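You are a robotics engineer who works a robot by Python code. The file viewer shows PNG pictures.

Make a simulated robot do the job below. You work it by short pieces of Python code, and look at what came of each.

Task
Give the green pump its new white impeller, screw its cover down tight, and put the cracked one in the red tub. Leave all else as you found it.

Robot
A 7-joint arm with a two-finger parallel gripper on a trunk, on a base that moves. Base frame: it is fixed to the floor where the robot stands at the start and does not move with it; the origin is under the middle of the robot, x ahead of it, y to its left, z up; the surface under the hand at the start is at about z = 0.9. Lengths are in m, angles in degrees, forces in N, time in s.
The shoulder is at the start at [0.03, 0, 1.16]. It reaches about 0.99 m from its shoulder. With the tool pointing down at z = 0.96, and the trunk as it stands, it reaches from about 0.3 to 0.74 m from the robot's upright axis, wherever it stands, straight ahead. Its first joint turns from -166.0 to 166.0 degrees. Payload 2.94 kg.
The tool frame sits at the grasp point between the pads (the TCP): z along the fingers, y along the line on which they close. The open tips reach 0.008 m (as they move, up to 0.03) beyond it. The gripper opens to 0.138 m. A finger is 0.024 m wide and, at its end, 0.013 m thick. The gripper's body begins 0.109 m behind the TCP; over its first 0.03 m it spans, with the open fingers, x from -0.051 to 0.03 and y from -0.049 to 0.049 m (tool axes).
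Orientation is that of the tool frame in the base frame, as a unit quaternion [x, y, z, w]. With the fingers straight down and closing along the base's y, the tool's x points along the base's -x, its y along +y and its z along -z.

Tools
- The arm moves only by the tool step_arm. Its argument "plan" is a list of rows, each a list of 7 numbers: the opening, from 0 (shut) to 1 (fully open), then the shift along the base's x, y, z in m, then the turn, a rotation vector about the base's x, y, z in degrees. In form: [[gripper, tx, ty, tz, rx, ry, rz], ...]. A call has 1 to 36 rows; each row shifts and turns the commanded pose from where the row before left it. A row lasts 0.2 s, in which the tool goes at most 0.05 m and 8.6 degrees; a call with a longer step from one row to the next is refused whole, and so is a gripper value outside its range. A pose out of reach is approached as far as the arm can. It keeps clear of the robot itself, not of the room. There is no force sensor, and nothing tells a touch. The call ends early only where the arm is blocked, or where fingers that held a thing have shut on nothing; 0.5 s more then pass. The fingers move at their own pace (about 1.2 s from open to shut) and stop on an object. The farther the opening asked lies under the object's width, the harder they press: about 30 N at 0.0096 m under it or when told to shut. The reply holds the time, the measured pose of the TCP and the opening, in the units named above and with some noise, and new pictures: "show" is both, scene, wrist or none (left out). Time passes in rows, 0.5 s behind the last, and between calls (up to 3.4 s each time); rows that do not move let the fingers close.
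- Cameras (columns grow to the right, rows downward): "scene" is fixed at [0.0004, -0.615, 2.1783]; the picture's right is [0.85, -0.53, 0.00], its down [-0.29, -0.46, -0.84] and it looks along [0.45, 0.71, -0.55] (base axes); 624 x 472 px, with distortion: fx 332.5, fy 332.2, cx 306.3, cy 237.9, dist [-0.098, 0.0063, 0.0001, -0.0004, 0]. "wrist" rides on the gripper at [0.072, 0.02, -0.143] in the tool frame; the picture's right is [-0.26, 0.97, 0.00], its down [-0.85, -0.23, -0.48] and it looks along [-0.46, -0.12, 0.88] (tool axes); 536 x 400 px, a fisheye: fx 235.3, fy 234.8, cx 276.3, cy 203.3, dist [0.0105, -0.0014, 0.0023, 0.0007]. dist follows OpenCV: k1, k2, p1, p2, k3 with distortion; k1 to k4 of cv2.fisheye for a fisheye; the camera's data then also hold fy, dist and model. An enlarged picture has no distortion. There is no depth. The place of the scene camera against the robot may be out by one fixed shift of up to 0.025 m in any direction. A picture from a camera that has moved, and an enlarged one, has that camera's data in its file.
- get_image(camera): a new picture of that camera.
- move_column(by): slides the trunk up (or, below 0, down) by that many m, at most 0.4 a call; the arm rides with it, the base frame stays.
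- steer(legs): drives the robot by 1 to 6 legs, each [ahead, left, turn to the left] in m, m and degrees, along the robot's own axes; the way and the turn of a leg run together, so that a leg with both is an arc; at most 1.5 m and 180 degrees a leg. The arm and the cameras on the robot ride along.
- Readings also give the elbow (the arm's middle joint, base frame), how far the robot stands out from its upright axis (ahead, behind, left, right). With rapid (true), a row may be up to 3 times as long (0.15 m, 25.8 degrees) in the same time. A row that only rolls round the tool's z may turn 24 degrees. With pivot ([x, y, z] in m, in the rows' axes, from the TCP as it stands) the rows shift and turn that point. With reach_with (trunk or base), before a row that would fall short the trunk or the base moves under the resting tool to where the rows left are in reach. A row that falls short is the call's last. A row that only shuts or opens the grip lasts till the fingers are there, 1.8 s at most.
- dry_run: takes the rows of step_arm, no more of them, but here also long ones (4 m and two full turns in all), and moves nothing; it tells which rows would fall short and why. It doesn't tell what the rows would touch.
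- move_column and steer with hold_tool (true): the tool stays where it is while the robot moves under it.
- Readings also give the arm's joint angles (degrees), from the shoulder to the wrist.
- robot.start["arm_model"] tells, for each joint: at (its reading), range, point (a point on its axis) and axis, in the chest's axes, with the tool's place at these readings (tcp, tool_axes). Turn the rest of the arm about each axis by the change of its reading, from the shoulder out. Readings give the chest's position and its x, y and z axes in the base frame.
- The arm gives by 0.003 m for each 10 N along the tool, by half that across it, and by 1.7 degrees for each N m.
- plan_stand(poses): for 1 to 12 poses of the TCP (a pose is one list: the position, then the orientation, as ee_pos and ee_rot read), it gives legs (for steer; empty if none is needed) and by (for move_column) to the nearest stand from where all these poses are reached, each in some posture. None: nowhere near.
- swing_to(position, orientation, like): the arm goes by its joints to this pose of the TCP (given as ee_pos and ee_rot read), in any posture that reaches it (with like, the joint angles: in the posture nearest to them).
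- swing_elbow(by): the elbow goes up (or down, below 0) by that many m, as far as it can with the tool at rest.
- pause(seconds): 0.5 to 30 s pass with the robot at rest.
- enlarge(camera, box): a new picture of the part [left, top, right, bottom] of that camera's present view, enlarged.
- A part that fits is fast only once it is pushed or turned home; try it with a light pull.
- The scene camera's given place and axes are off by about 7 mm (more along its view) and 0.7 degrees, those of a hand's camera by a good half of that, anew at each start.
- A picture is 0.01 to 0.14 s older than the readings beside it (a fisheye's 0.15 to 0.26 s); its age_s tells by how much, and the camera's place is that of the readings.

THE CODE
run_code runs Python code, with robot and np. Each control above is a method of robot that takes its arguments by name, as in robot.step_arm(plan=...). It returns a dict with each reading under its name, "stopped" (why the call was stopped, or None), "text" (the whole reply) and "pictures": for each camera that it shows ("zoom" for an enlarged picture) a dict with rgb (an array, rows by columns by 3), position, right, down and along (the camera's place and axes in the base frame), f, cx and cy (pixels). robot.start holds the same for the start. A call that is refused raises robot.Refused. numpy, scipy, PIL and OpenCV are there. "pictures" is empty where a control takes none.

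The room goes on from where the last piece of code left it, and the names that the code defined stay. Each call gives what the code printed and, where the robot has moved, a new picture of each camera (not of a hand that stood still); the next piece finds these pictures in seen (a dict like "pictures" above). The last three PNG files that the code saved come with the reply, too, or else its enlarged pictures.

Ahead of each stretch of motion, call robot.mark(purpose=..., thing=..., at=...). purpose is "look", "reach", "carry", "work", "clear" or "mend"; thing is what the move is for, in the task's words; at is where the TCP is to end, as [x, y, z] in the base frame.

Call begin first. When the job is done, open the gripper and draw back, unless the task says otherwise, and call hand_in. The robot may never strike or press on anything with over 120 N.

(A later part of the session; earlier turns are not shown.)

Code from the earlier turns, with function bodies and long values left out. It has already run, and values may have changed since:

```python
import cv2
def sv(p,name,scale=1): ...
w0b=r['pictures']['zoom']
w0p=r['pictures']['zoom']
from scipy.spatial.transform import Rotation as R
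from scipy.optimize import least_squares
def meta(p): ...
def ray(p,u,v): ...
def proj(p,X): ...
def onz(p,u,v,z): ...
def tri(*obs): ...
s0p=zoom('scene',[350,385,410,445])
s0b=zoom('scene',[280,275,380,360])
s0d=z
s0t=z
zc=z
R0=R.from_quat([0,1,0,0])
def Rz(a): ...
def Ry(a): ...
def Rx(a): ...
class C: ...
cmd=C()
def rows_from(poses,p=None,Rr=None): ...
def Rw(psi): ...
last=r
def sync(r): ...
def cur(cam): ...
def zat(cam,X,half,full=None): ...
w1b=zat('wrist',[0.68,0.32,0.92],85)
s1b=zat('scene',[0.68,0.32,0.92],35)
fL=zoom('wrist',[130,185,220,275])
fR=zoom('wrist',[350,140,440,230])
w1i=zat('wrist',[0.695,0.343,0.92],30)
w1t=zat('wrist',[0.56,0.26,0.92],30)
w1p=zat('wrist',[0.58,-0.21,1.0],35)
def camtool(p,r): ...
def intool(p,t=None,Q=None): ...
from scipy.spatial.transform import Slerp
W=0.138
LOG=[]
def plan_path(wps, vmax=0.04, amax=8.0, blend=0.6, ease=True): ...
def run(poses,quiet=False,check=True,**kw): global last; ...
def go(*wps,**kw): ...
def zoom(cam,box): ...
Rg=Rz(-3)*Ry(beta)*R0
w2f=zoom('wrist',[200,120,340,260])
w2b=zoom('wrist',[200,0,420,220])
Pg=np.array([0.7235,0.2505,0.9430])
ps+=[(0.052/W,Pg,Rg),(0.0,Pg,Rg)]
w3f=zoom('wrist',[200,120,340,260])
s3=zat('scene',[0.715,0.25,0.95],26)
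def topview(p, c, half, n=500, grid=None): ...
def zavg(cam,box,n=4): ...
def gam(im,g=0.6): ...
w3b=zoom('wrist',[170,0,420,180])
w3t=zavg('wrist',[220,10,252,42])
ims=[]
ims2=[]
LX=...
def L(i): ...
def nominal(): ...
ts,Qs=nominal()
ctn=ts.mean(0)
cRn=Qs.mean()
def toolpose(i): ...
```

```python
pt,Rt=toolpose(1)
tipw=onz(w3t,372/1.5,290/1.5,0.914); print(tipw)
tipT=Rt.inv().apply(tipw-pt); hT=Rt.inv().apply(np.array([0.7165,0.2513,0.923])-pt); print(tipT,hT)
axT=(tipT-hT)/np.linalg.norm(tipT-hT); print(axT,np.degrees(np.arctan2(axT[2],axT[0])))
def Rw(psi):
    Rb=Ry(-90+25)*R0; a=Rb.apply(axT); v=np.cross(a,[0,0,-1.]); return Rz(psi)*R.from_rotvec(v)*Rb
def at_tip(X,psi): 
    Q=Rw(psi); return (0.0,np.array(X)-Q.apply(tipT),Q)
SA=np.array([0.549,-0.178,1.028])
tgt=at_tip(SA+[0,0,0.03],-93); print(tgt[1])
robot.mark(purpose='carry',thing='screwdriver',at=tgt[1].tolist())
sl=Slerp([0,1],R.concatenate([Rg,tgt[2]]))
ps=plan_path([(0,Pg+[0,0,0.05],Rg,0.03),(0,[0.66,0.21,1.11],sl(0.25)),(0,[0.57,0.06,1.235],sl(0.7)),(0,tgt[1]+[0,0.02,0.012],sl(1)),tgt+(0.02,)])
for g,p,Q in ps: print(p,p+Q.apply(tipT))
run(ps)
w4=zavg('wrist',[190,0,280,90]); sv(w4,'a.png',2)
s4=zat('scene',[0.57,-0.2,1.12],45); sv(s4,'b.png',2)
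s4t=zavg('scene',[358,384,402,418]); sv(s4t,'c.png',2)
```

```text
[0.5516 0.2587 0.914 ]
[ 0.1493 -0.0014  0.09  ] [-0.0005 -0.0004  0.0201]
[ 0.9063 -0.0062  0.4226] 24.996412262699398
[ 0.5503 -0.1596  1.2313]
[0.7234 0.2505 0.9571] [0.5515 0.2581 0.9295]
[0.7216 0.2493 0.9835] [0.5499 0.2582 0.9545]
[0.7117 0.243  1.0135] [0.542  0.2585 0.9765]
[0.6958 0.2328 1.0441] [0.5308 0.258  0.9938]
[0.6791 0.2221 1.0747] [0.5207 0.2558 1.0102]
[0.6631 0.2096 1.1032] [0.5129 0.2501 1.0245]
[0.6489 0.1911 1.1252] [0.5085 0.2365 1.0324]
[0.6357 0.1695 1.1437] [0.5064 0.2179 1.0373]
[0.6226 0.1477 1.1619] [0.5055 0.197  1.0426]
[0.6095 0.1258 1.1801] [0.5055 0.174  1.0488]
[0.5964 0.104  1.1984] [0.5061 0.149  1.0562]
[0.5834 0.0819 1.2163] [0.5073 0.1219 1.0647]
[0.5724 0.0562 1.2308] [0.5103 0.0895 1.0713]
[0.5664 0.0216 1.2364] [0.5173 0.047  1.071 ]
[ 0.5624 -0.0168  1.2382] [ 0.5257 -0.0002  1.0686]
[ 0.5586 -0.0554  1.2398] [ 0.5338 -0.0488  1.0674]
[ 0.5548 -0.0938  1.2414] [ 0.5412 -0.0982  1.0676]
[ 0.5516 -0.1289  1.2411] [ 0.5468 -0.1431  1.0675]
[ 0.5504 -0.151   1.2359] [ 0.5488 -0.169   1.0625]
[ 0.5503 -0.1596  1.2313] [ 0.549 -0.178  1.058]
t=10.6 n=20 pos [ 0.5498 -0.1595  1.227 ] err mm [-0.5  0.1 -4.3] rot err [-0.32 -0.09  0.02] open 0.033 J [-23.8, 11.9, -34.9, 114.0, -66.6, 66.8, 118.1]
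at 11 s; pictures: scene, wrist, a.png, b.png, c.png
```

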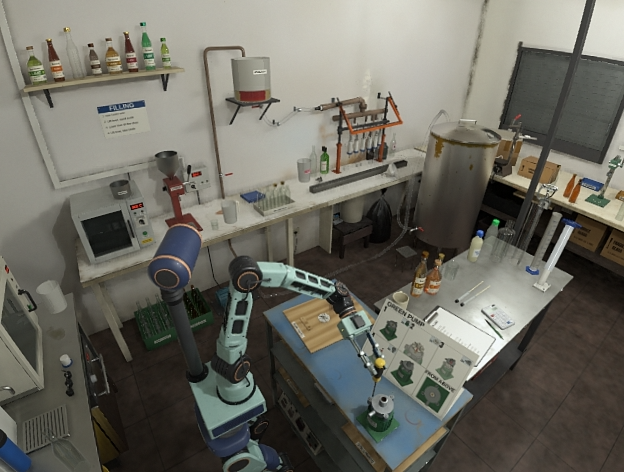

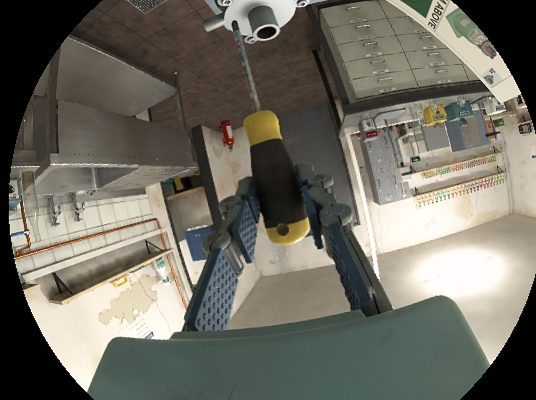

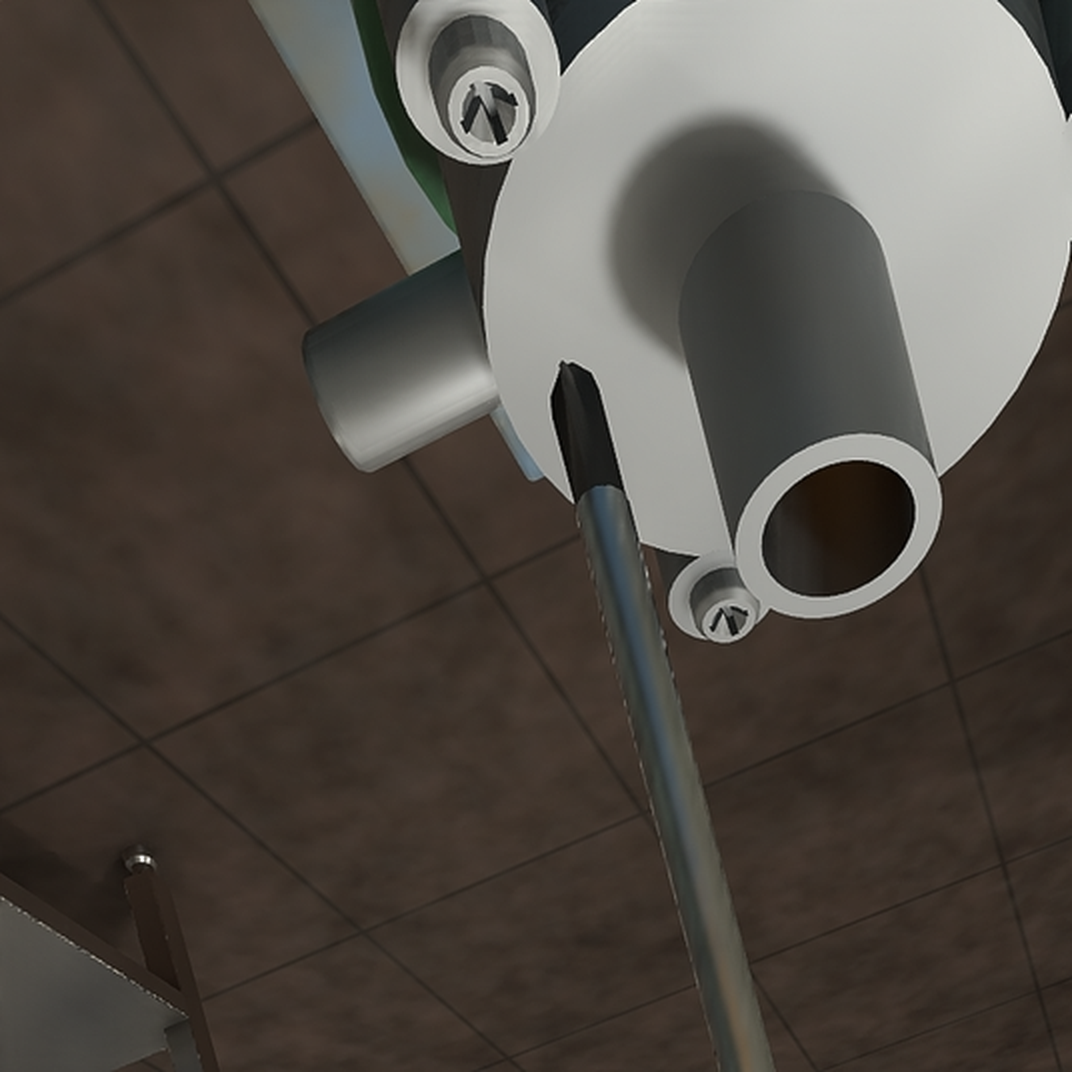

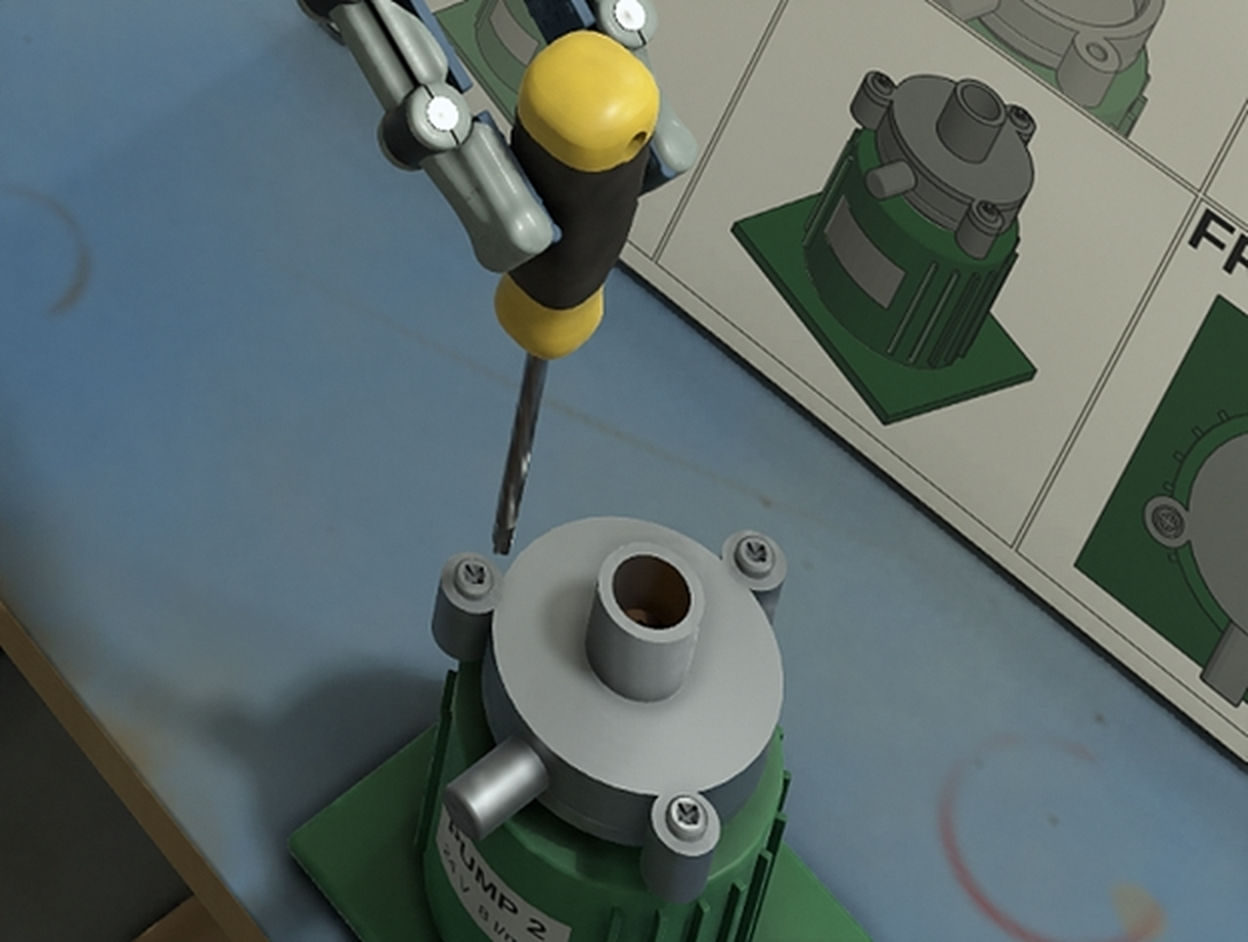

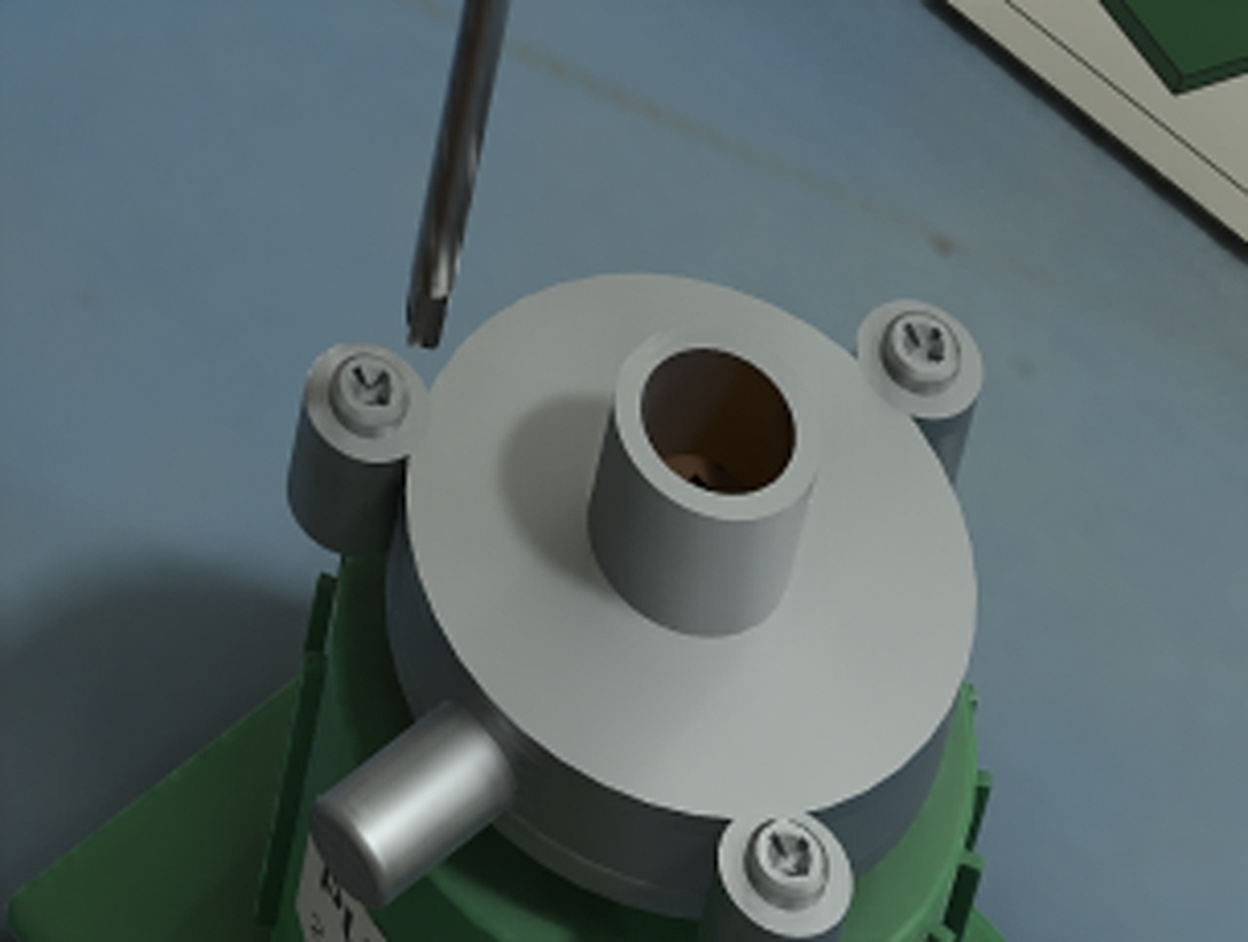

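```python
for z_ in (s0p,s0b,s0d,s0t,s1b,zc): z_['cam']='scene'
for z_ in (w0b,w0p,w1b,w1p,w1i,w1t,fL,fR): z_['cam']='wrist'
OBS=[]
def add(p,sc,sig=1.0,**pts):
    for n,(u,v) in pts.items(): OBS.append((n,p,(u+0.5)/sc-0.5,(v+0.5)/sc-0.5,sig))
add(w0b,1.7,0.7,tip0=(205,244),h1=(355,307),h2=(429,293),h3=(502,278),c1=(50,224),c2=(768,73),l1=(268,189),l2=(533,135),l3=(528,174),l4=(269,226))
add(w1b,2,0.7,tip0=(228,339),h1=(416,419),h2=(499,400),h3=(584,381),c1=(49,321),c2=(868,118),l1=(296,270),l2=(597,198),l3=(598,248),l4=(303,318),hub=(499,662))
add(w2b,2,0.7,tip0=(226,383),h1=(474,460),h2=(581.5,425),h3=(693,388),c1=(26,397),c2=(1027,30),l1=(307,307),l2=(676,173),l3=(685,234),l4=(319,362),hub=(630,750))
add(w3b,2,0.7,h1=(577.5,468),h2=(705,426),h3=(839,381),c1=(59,403),l1=(382,290),l2=(819,122),l3=(830,195),l4=(396,356),hub=(765,811))
add(s1b,2,0.8,tip0=(375,793),h1=(394,558),h2=(338,480),h3=(283.5,404),l1=(270,753),l2=(80,476),l3=(132,457),l4=(319,730),hub=(659,331))
add(w0p,1.7,1,A=(489,530),B=(219,611),pb1=(670,199),pb2=(334,310),tFR=(47,333))
add(w1p,2,1,A=(531,437),B=(238,547),Cc=(624,762),pipe=(357,636),pb1=(928,122),pb2=(561,263),tFR=(244,297))
add(s0p,1,1.5,pb1=(135,247),pb2=(292,443))
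add(zc,1.8,1,tFR=(567,750))
add(s4t,2,0.8,A=(371,386),B=(790,852),Cc=(924,343),pipe=(718,420))
add(w4,2,0.8,A=(489,112),B=(729,621),pipe=(839,529))
add(w4,2,1,T_tip=(571,365)); add(s4t,2,1.5,T_tip=(423,344))
add(w3b,2,1,T_tip=(284,380))
PAD=[(fL,549/1.5,189/1.5,1,-1,0.1382),(fL,645/1.5,372/1.5,-1,-1,0.1382),(fR,158/1.5,240/1.5,1,1,0.1382),(fR,172/1.5,453/1.5,-1,1,0.1382),
     (w2f,303/2,481/2,1,-1,0.0605),(w2f,376/2,664/2,-1,-1,0.0605),(w2f,852/2,340/2,1,1,0.0605)]
sc0=robot.start['pictures']['scene']; sR0=R.from_matrix(np.stack([sc0['right'],sc0['down'],sc0['along']],1))
cal=C(); cal.ct=ctn; cal.cR=cRn; cal.sp=sc0['position']; cal.sR=sR0; cal.pose={}; cal.X={}
def withcam(p,t,Q):
    q=dict(p); M=Q.as_matrix(); q.update(position=np.array(t),right=M[:,0],down=M[:,1],along=M[:,2]); return q
def tp(i=None):
    i=len(LOG)-1 if i is None else i
    return cal.pose.get(i) or toolpose(i)
def cc(p):
    if p.get('cam')=='scene' or p.get('model')=='radial': return withcam(p,cal.sp,cal.sR)
    t,Q=tp(p.get('log')); return withcam(p,t+Q.apply(cal.ct),Q*cal.cR)
def ct(p): return withcam(p,cal.ct,cal.cR)
def BA(verbose=True):
    names=sorted({o[0] for o in OBS}); views=sorted({o[1]['log'] for o in OBS if (o[1]['cam']=='wrist')!=o[0].startswith('T_')},key=str)
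    X0={}
    for n in names:
        if n in cal.X: X0[n]=cal.X[n]
        elif n.startswith('T_'): X0[n]=tipT
        else: X0[n]=tri(*[(cc(o[1]),o[2],o[3]) for o in OBS if o[0]==n])[0]
    P0={v:toolpose(v) for v in views}; ws_=sorted({q[5] for q in PAD})
    def unpack(x):
        c_t=ctn+x[0:3]*1e-3; c_R=R.from_rotvec(x[3:6]*1e-3)*cRn; s_p=sc0['position']+x[6:9]*1e-3; s_R=R.from_rotvec(x[9:12]*1e-3)*sR0
        i=12; P={}
        for v in views: P[v]=(P0[v][0]+x[i:i+3]*1e-3,R.from_rotvec(x[i+3:i+6]*1e-3)*P0[v][1]); i+=6
        X={}
        for n in names: X[n]=X0[n]+x[i:i+3]*1e-3; i+=3
        return c_t,c_R,s_p,s_R,P,X,dict(zip(ws_,0.02+x[i:]*1e-3))
    def res(x,det=False):
        c_t,c_R,s_p,s_R,P,X,zz=unpack(x); cM=c_R.as_matrix(); sM=s_R.as_matrix(); PM={v:(a,b.as_matrix()) for v,(a,b) in P.items()}; o_=[]
        for n,p,u,v,sig in OBS:
            Y=X[n]
            if p['cam']=='wrist':
                if not n.startswith('T_'): a,b=PM[p['log']]; Y=(Y-a)@b
                c=(Y-c_t)@cM
            else:
                if n.startswith('T_'): a,b=PM[p['log']]; Y=b@Y+a
                c=(Y-s_p)@sM
            o_+=[(p['cx']+p['f']*c[0]/c[2]-u)/sig,(p['cy']+p['f']*c[1]/c[2]-v)/sig]
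            if det and np.hypot(*o_[-2:])>2: print('  big',n,p['cam'],p.get('log'),np.round(o_[-2:],1))
        for p,u,v,sx,sy,w in PAD:
            c=(np.array([sx*0.012,sy*w/2,zz[w]])-c_t)@cM; sg=2.5*p['f']/1000
            o_+=[(p['cx']+p['f']*c[0]/c[2]-u)/sg,(p['cy']+p['f']*c[1]/c[2]-v)/sg]
            if det and np.hypot(*o_[-2:])>2: print('  pad',sx,sy,w,np.round(o_[-2:],1))
        pr=np.r_[x[0:3]/4,x[3:6]/7,x[6:9]/15,x[9:12]/12,x[12:12+6*len(views)]/np.tile([.6,.6,.6,1.2,1.2,1.2],len(views)),(zz[0.1382]-0.008)/0.0007]
        return np.r_[o_,pr]
    s=least_squares(res,np.zeros(12+6*len(views)+3*len(names)+len(ws_)),loss='soft_l1',f_scale=2)
    cal.ct,cal.cR,cal.sp,cal.sR,cal.pose,cal.X,cal.zz=unpack(s.x)
    if verbose:
        res(s.x,True); sd=np.sqrt(np.diag(np.linalg.pinv(s.jac.T@s.jac)))
        print('cost',round(s.cost,1),'n',len(s.fun)-len(s.x)); print('cam',cal.ct,s.x[:6].round(1),sd[:6].round(1)); print('scene',s.x[6:12].round(1)); print(cal.zz)
        for j,v in enumerate(views): print(v,s.x[12+6*j:18+6*j].round(1))
        for j,n in enumerate(names): print(n,cal.X[n],sd[12+6*len(views)+3*j:][:3].round(1))
BA()
t,Q=tp(); print('tip now',t+Q.apply(cal.X['T_tip']))
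print(nominal()[0])
```

```text
big tFR scene None [ 2.  -0.5]
cost 26.4 n 106
cam [ 0.0736  0.018  -0.1411] [ 0.  -0.5  0.6  1.  -4.4  0.1] [0.5 0.4 0.6 1.8 2.3 1.4]
scene [ -6.9   7.8 -19.7  -1.5  -4.8   1.5]
{0.0605: np.float64(0.027639286140977826), 0.1382: np.float64(0.007327817685670679)}
0 [-1.2  0.5 -0.2 -0.4 -0.1  0.3]
1 [ 0.7 -0.6  0.1  0.2  0.1  0.1]
2 [-0.2  0.5 -0.2  0.3  0.1  0.1]
s0 [-0.3 -0.9  0.7 -0.4  0.1 -0.5]
s1 [ 0.9  0.4 -0.2  0.5 -0.5  0.3]
A [ 0.5476 -0.172   1.0344] [0.5 1.  1.2]
B [ 0.5517 -0.2517  1.034 ] [0.6 1.2 1.2]
Cc [ 0.619  -0.2089  1.0341] [0.6 1.1 1.3]
T_tip [ 0.1483 -0.002   0.0901] [0.6 0.3 1.4]
c1 [0.5295 0.1944 0.9076] [0.8 0.6 1. ]
c2 [0.5458 0.4938 0.9086] [0.9 1.  1.2]
h1 [0.6011 0.3233 0.9147] [0.8 0.6 1.1]
h2 [0.603  0.3555 0.9148] [0.8 0.7 1.1]
h3 [0.6047 0.3876 0.9148] [0.8 0.8 1.1]
hub [0.6999 0.339  0.9347] [0.7 0.7 1.5]
l1 [0.5389 0.2886 0.9092] [0.8 0.6 1. ]
l2 [0.5451 0.3991 0.9093] [0.8 0.8 1.1]
l3 [0.5612 0.398  0.9094] [0.8 0.8 1.1]
l4 [0.5549 0.2878 0.9092] [0.8 0.6 1. ]
pb1 [ 0.5111 -0.1536  0.9021] [0.7 1.1 1.6]
pb2 [ 0.5165 -0.272   0.9038] [0.8 1.4 1.7]
pipe [ 0.5727 -0.2107  1.0591] [0.5 1.2 1.1]
tFR [ 0.5011 -0.3726  0.8958] [0.9 2.1 2.1]
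tip0 [0.554  0.2584 0.9145] [0.8 0.6 1. ]
tip now [ 0.5482 -0.1794  1.055 ]
[[ 0.0728  0.0184 -0.1424]
 [ 0.0742  0.0172 -0.1415]
 [ 0.0736  0.0196 -0.1424]
 [ 0.0737  0.0188 -0.1404]
 [ 0.0714  0.0195 -0.141 ]]
at 11 s; pictures: none, as the robot has not moved
```

```python
tipT=cal.X['T_tip'].copy(); SA,SB,SC=cal.X['A'].copy(),cal.X['B'].copy(),cal.X['Cc'].copy()
t,Q=tp(); d=SA+[0,0,0.003]-(t+Q.apply(tipT)); print(d)
robot.mark(purpose='reach',thing='cover screw',at=(cmd.p+d-[0,0,0.006]).tolist())
def nudge(d,n=2,g=None,**kw):
    p0=cmd.p.copy(); return run([(cmd.g if g is None else g,p0+np.array(d)*(i+1)/n,cmd.R) for i in range(n)],**kw)
nudge(d,2)
SFULL=cur('scene')
def szoom(X,half=13,n=3):
    u,v=proj(cc(SFULL),np.array(X,float))[0]; return zavg('scene',[u-half,v-half*.75,u+half,v+half*.75],n)
def crop(p,uv,half,out=600,marks=(),g=1):
    s=out/(2*half); M=np.array([[s,0,out/2-s*uv[0]],[0,s,out/2-s*uv[1]]])
    q=dict(p); q['rgb']=cv2.warpAffine(p['rgb'] if g==1 else gam(p,g),M,(out,out),flags=cv2.INTER_CUBIC); q['f']=p['f']*s; q['cx']=p['cx']*s+M[0,2]; q['cy']=p['cy']*s+M[1,2]
    return q
def draw(q,X,col=(255,0,0),tool=False,line=False,im=None):
    im=q['rgb'] if im is None else im
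    uv=proj(ct(q) if tool else cc(q),np.array(X,float))
    if line: cv2.polylines(im,[np.round(uv*16).astype(np.int32)],False,col,1,cv2.LINE_AA,4)
    else:
        for u,v in uv: cv2.circle(im,(int(round(u*16)),int(round(v*16))),28,col,-1,cv2.LINE_AA,4)
def circ(c,r,n=24): a=np.linspace(0,2*np.pi,n+1); return np.array(c)+np.stack([r*np.cos(a),r*np.sin(a),0*a],1)
def looktip(S,name='a.png'):
    global qw,qs
    w=zavg('wrist',[214,0,256,42],2); s=szoom(S+[0,0,0.01],20)
    qw=crop(w,proj(ct(w),tipT)[0],w['f']*0.085,700,g=0.8); qs=crop(s,proj(cc(s),S)[0],s['f']*0.016,700,g=0.8)
    t,Q=tp(); T=t+Q.apply(tipT); print('tip-S mm',((T-S)*1000).round(1))
    for q in (qw,qs): draw(q,[S],(0,255,0)); draw(q,[T],(255,0,0))
    sv(np.hstack([qw['rgb'],qs['rgb']]),name)
looktip(SA)
```

```text
[-0.0006  0.0074 -0.0177]
t=11.5 n=2 pos [ 0.5502 -0.1523  1.2102] err mm [ 0.5 -0.1 -3.5] rot err [-0.14 -0.   -0.13] open 0.033 J [-26.4, 13.8, -37.1, 115.4, -65.9, 65.5, 120.6] 
tip-S mm [1.3 0.5 4.2]
at 11 s; pictures: scene, wrist, a.png
```

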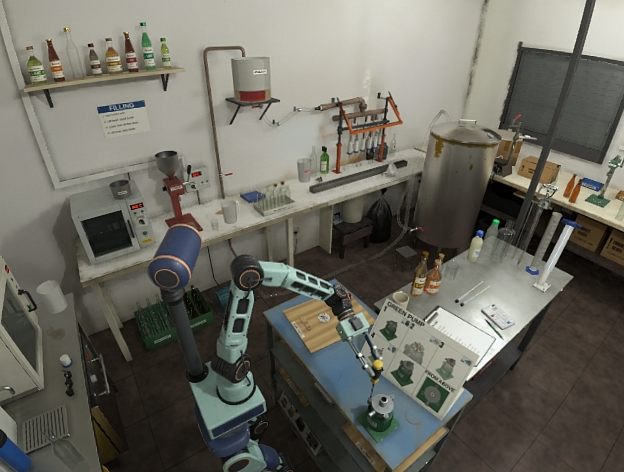

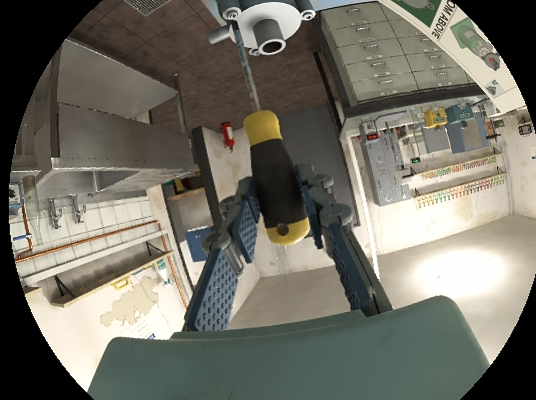

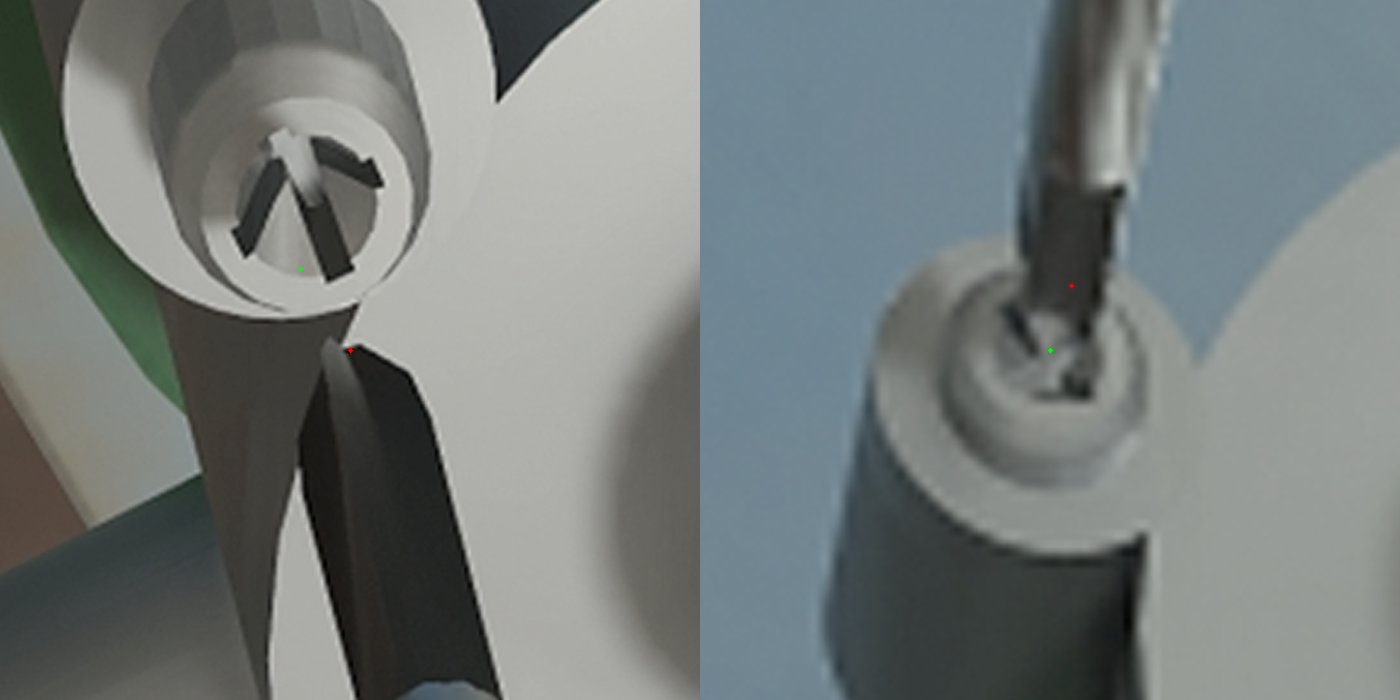

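```python
add(qw,1,2,A=(308,205),T_tip=(347,349)); add(qs,1,8,T_tip=(359,314))
BA()
tipT=cal.X['T_tip'].copy(); SA,SB,SC=cal.X['A'].copy(),cal.X['B'].copy(),cal.X['Cc'].copy()
t,Q=tp(); print((t+Q.apply(tipT)-SA)*1000)
# driver axis from shaft centre lines in both cameras
def plane(p,a,b):
    o,d1=ray(p,*a); o,d2=ray(p,*b); n=np.cross(d1,d2); return n/np.linalg.norm(n)
n1=plane(cc(w4),(600/2,497/2),(746/2,1070/2)); n2=plane(cc(s4),(502/2,550/2),(589/2,80/2)); a=np.cross(n1,n2); a/=np.linalg.norm(a); print(a,np.degrees(np.arccos(abs(n1@n2))))
print(tp(2)[1].inv().apply(a*np.sign(-a[2])),axT)
```

```text
big c1 wrist s1 [-0.2 -2. ]
  big tFR scene None [ 2.1 -0.5]
cost 30.2 n 112
cam [ 0.0736  0.0179 -0.1407] [ 0.  -0.6  1.   0.5 -4.6 -0.4] [0.5 0.4 0.6 1.8 2.3 1.3]
scene [ -6.1   6.2 -20.5  -0.6  -4.6   2.2]
{0.0605: np.float64(0.027871287063681444), 0.1382: np.float64(0.0075927496364373345)}
0 [-1.2  0.6 -0.2 -0.4 -0.1  0.2]
1 [ 0.8 -0.5  0.1  0.2  0.1  0. ]
2 [ 0.2  1.1 -0.5  0.7 -0.3  0.1]
3 [-0.6 -0.5  0.5 -0.4  0.4 -0. ]
s0 [-0.2 -1.   0.6 -0.5  0.1 -0.5]
s1 [ 0.9  0.3 -0.3  0.6 -0.5  0.4]
A [ 0.5479 -0.1721  1.0335] [0.4 1.  1.1]
B [ 0.5521 -0.2518  1.0332] [0.5 1.2 1.1]
Cc [ 0.6195 -0.209   1.0332] [0.6 1.1 1.2]
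T_tip [ 0.1485 -0.0022  0.0911] [0.6 0.3 1.4]
c1 [0.5296 0.1945 0.9072] [0.8 0.6 1. ]
c2 [0.5458 0.4939 0.9083] [0.9 1.  1.2]
h1 [0.6012 0.3234 0.9144] [0.8 0.6 1.1]
h2 [0.603  0.3555 0.9145] [0.8 0.7 1.1]
h3 [0.6047 0.3876 0.9145] [0.8 0.7 1.1]
hub [0.6999 0.3391 0.9344] [0.7 0.7 1.5]
l1 [0.539  0.2887 0.9088] [0.8 0.6 1. ]
l2 [0.5451 0.3992 0.909 ] [0.8 0.7 1. ]
l3 [0.5612 0.398  0.9091] [0.8 0.7 1.1]
l4 [0.555  0.2879 0.9089] [0.8 0.6 1. ]
pb1 [ 0.5115 -0.1536  0.9013] [0.7 1.  1.5]
pb2 [ 0.5169 -0.2721  0.9029] [0.7 1.4 1.6]
pipe [ 0.5731 -0.2109  1.0582] [0.5 1.1 1.1]
tFR [ 0.5016 -0.3728  0.8948] [0.8 2.1 2.1]
tip0 [0.5541 0.2585 0.9142] [0.7 0.6 1. ]
[-0.0298 -0.8621  5.0621]
[0.0045 0.0163 0.9999] 42.36629976505868
[ 0.9007 -0.0117  0.4343] [ 0.9063 -0.0062  0.4226]
at 11 s; pictures: none, as the robot has not moved
```

```python
axT=np.array([0.9015,-0.0122,0.433]); axT/=np.linalg.norm(axT)
t,Q=tp(); off=(t+Q.apply(tipT))-(cmd.p+cmd.R.apply(tipT)); print(off)
robot.mark(purpose='work',thing='cover screw',at=at_tip(SA-[0,0,0.003],-93)[1].tolist())
run([at_tip(SA-off+[0,0,z_],-93) for z_ in (0.002,-0.001,-0.004)])
looktip(SA)
```

```text
[ 0.0004 -0.001  -0.002 ]
t=12.4 n=3 pos [ 0.5495 -0.1534  1.2038] err mm [ 0.9 -0.1 -1. ] rot err [-0.32 -0.02  0.01] open 0.033 J [-26.0, 14.1, -37.1, 115.9, -65.9, 64.5, 121.3] 
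tip-S mm [ 0.5 -0.6 -2.6]
at 12 s; pictures: scene, wrist, a.png
```

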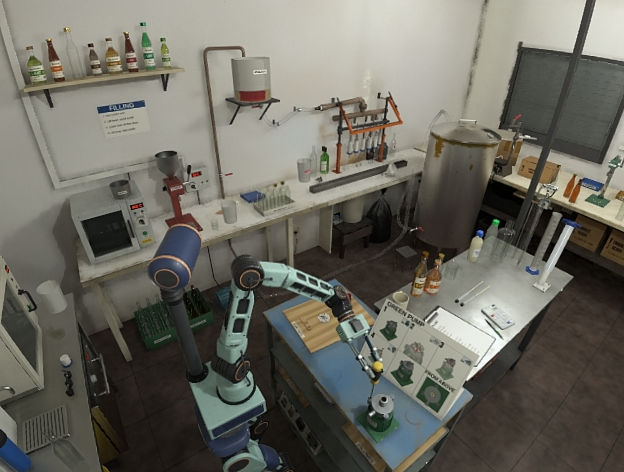

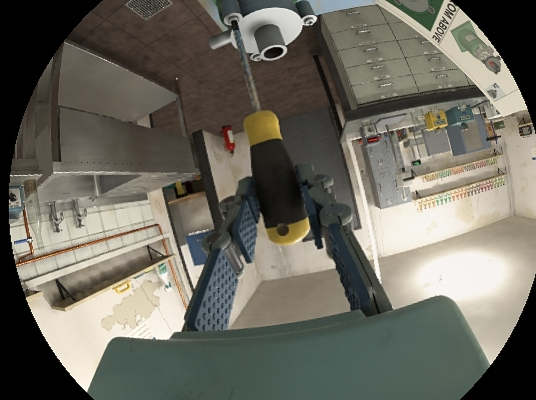

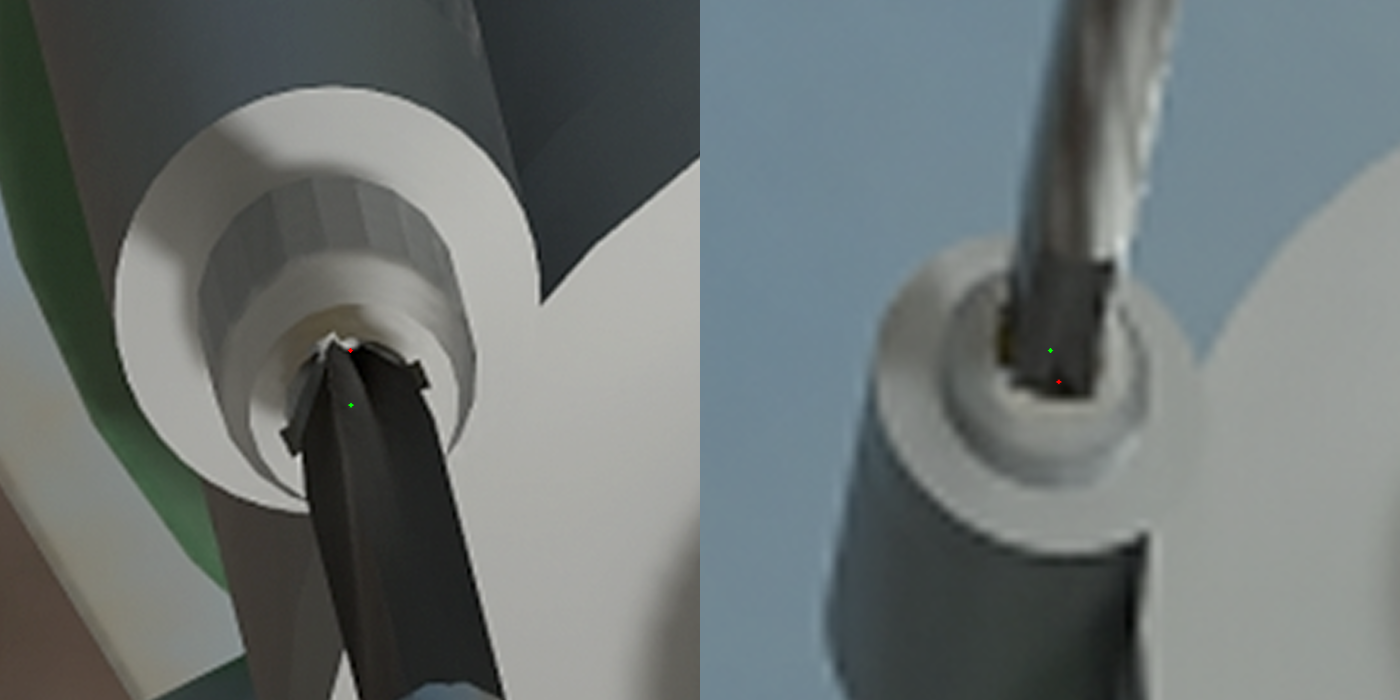

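```python
def stroke(S,a0,a1,dz,step=7.5,rise=0):
    n=int(np.ceil(abs(a1-a0)/step)); return [at_tip(S-off+[0,0,dz+rise*(i+1)/n],a0+(a1-a0)*(i+1)/n) for i in range(n)]
print(robot.dry_run(plan=rows_from(stroke(SA,-93,87,-0.006)))['text'])
run([at_tip(SA-off+[0,0,-0.006],-93)]+stroke(SA,-93,-53,-0.006,5))
looktip(SA)
```

```text
would fall short: row 24 (row 24: joint 5, 6 at its end (1 is at the shoulder); short by 0.002 m and 7.0 degrees; no clear posture reaches the last pose from here; it does with the base 0.0 m ahead and -0.1 to the left; it does with the tool turned by [-1.0, -6.0, -14.0] degrees about the base axes; with reach_with the robot looks for a place from which the rows are in reach)
t=14.7 n=9 pos [ 0.5361 -0.1553  1.2034] err mm [-0.8  1.5  0.6] rot err [-0.44 -0.66  0.17] open 0.033 J [-23.1, -16.4, -41.4, 142.1, -111.0, 39.4, 122.5] 
tip-S mm [ 1.3  1.  -2.5]
at 15 s; pictures: scene, wrist, a.png
```

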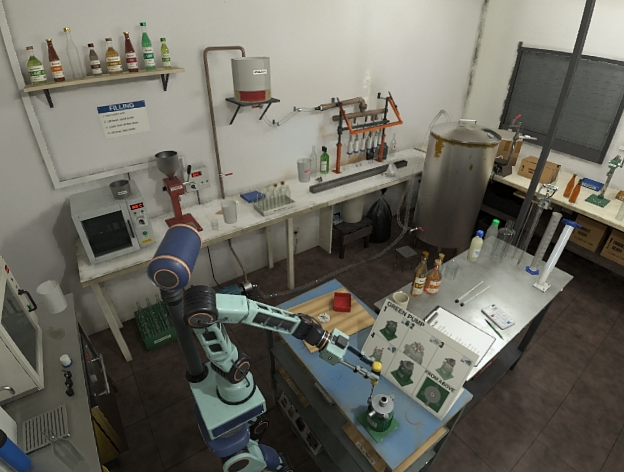

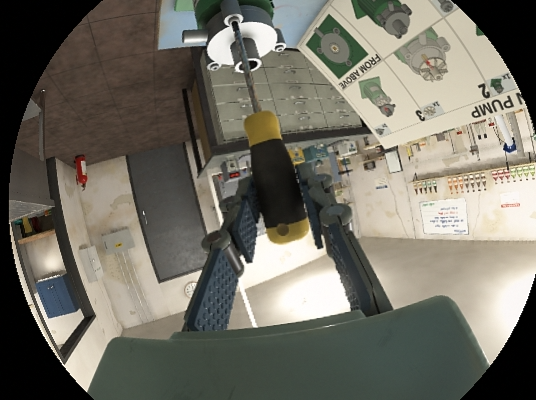

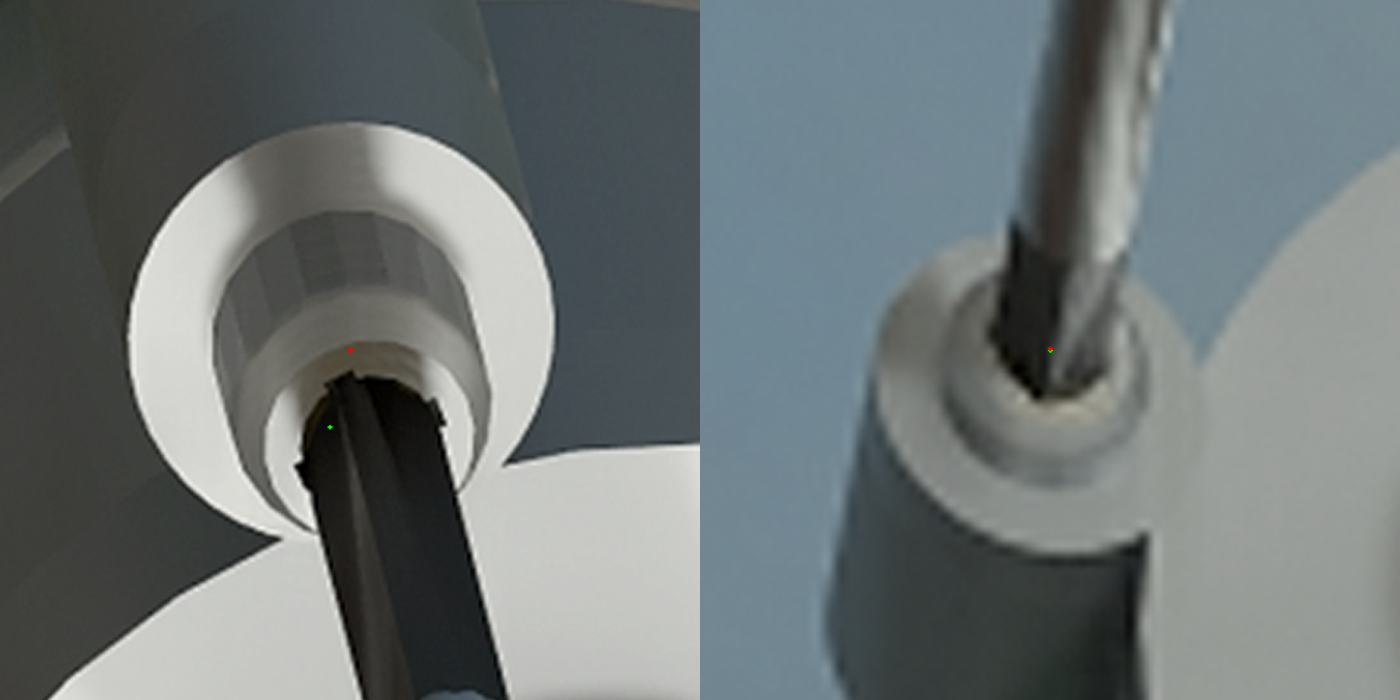

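```python
qwA1=qw
run(stroke(SA,-53,-3,-0.0055,5))
looktip(SA); print(last['text'])
```

```text
t=17.0 n=10 pos [ 0.5296 -0.1701  1.2036] err mm [-0.1 -0.1  0.3] rot err [ 0.14 -0.48  0.15] open 0.033 J [-33.4, -39.7, -80.2, 129.9, -141.2, -18.6, 90.0] 
tip-S mm [-0.2  1.4 -2. ]
time: 17.0
ee_pos: [0.5296, -0.1701, 1.2036]
ee_rot: [0.025, 0.844, -0.007, 0.536]
opening: 0.033
joint angles: [-33.4, -39.7, -80.2, 129.9, -141.2, -18.6, 90.0]
elbow: [-0.0087, -0.0103, 1.4403]
joints allow a turn about the tool's z of: [110.0, -280.0]
trunk travel left (down, up): [-0.38, 0.073]
robot x, y, heading: [0.1325, 0.1416, -0.1]
stands out: [0.434, 0.283, 0.283, 0.354]
chest position: [0.1293, 0.1425, 1.1596]
chest axes: [[1.0, -0.0032, 0.0007], [0.0032, 1.0, -0.0003], [-0.0007, 0.0003, 1.0]]
at 17 s; pictures: scene, wrist, a.png
```

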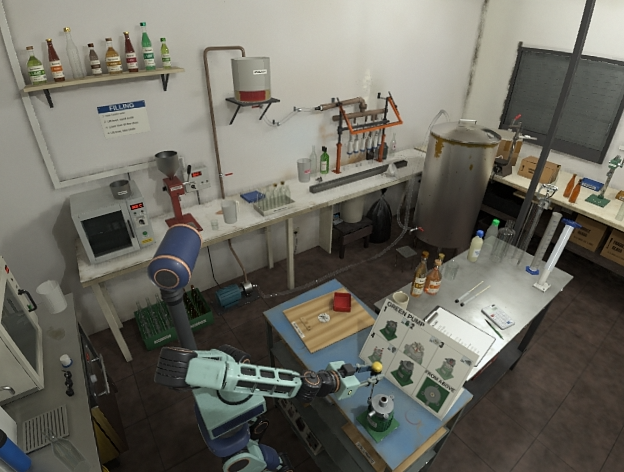

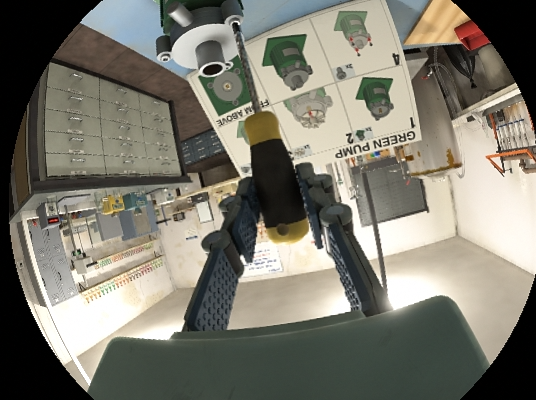

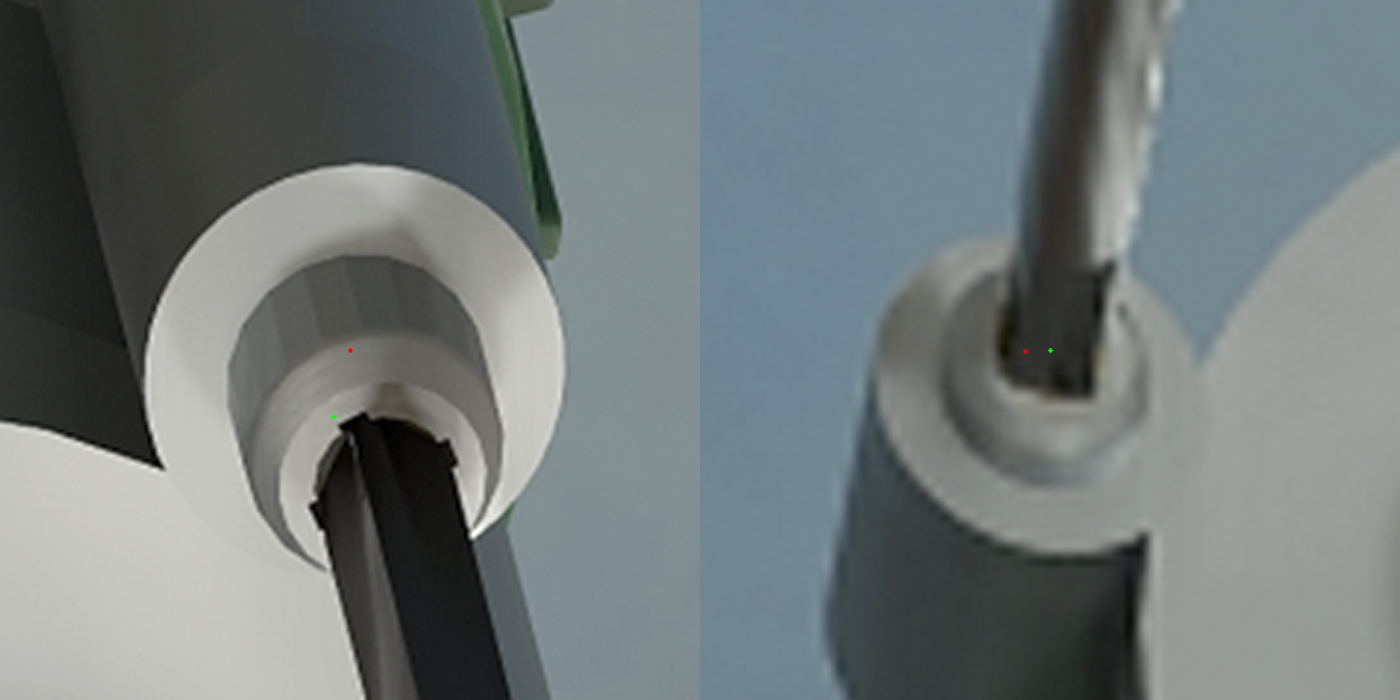

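```python
add(qwA1,1,3,A=(370,438)); add(qw,1,3,A=(384,480))
w6=zavg('wrist',[150,0,260,110],2); sv(w6,'a.png',2)
w6f=zoom('wrist',[200,120,340,260])
a=cv2.Canny(cv2.cvtColor(w3f['rgb'],cv2.COLOR_RGB2GRAY),40,90); im=w6f['rgb'].copy(); im[a>0]=(255,0,0); sv(im,'b.png',2)
up=np.array([0,0,0.04])
for seq in ([(SA+up,-3),(SB+up,-3),(SB,-3),(SB,30),(SB,60),(SB,87),(SB+up,87),(SC+up,-3),(SC,-3),(SC,30),(SC,60),(SC,87),(SC+up,87),(SA+up+[0,0.1,0],-30)],
            [(SA+up,-3),(SB+up,-93),(SB,-93),(SB,-50),(SB,-3),(SB+up,-3),(SC+up,-93),(SC,-93),(SC,-50),(SC,-3),(SC+up,-3),(SA+up+[0,0.1,0],-30)]):
    print(robot.dry_run(plan=rows_from([at_tip(*s) for s in seq]+[(0,Pg+[0,0,0.1],Rg),(0,Pg,Rg)]))['text'])
```

```text
would fall short: row 6, 7, 8, 12, 13, 14 (row 6: joint 5, 6 at its end (1 is at the shoulder); short by 0.008 m and 24.0 degrees; another posture of the arm reaches the last pose; with reach_with the robot looks for a place from which the rows are in reach)
would fall short: row 12 (row 12: the arm would meet the robot's body; short by 0.016 m and 3.0 degrees; another posture of the arm reaches the last pose; with reach_with the robot looks for a place from which the rows are in reach)
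at 17 s; pictures: scene, wrist, a.png, b.png
```

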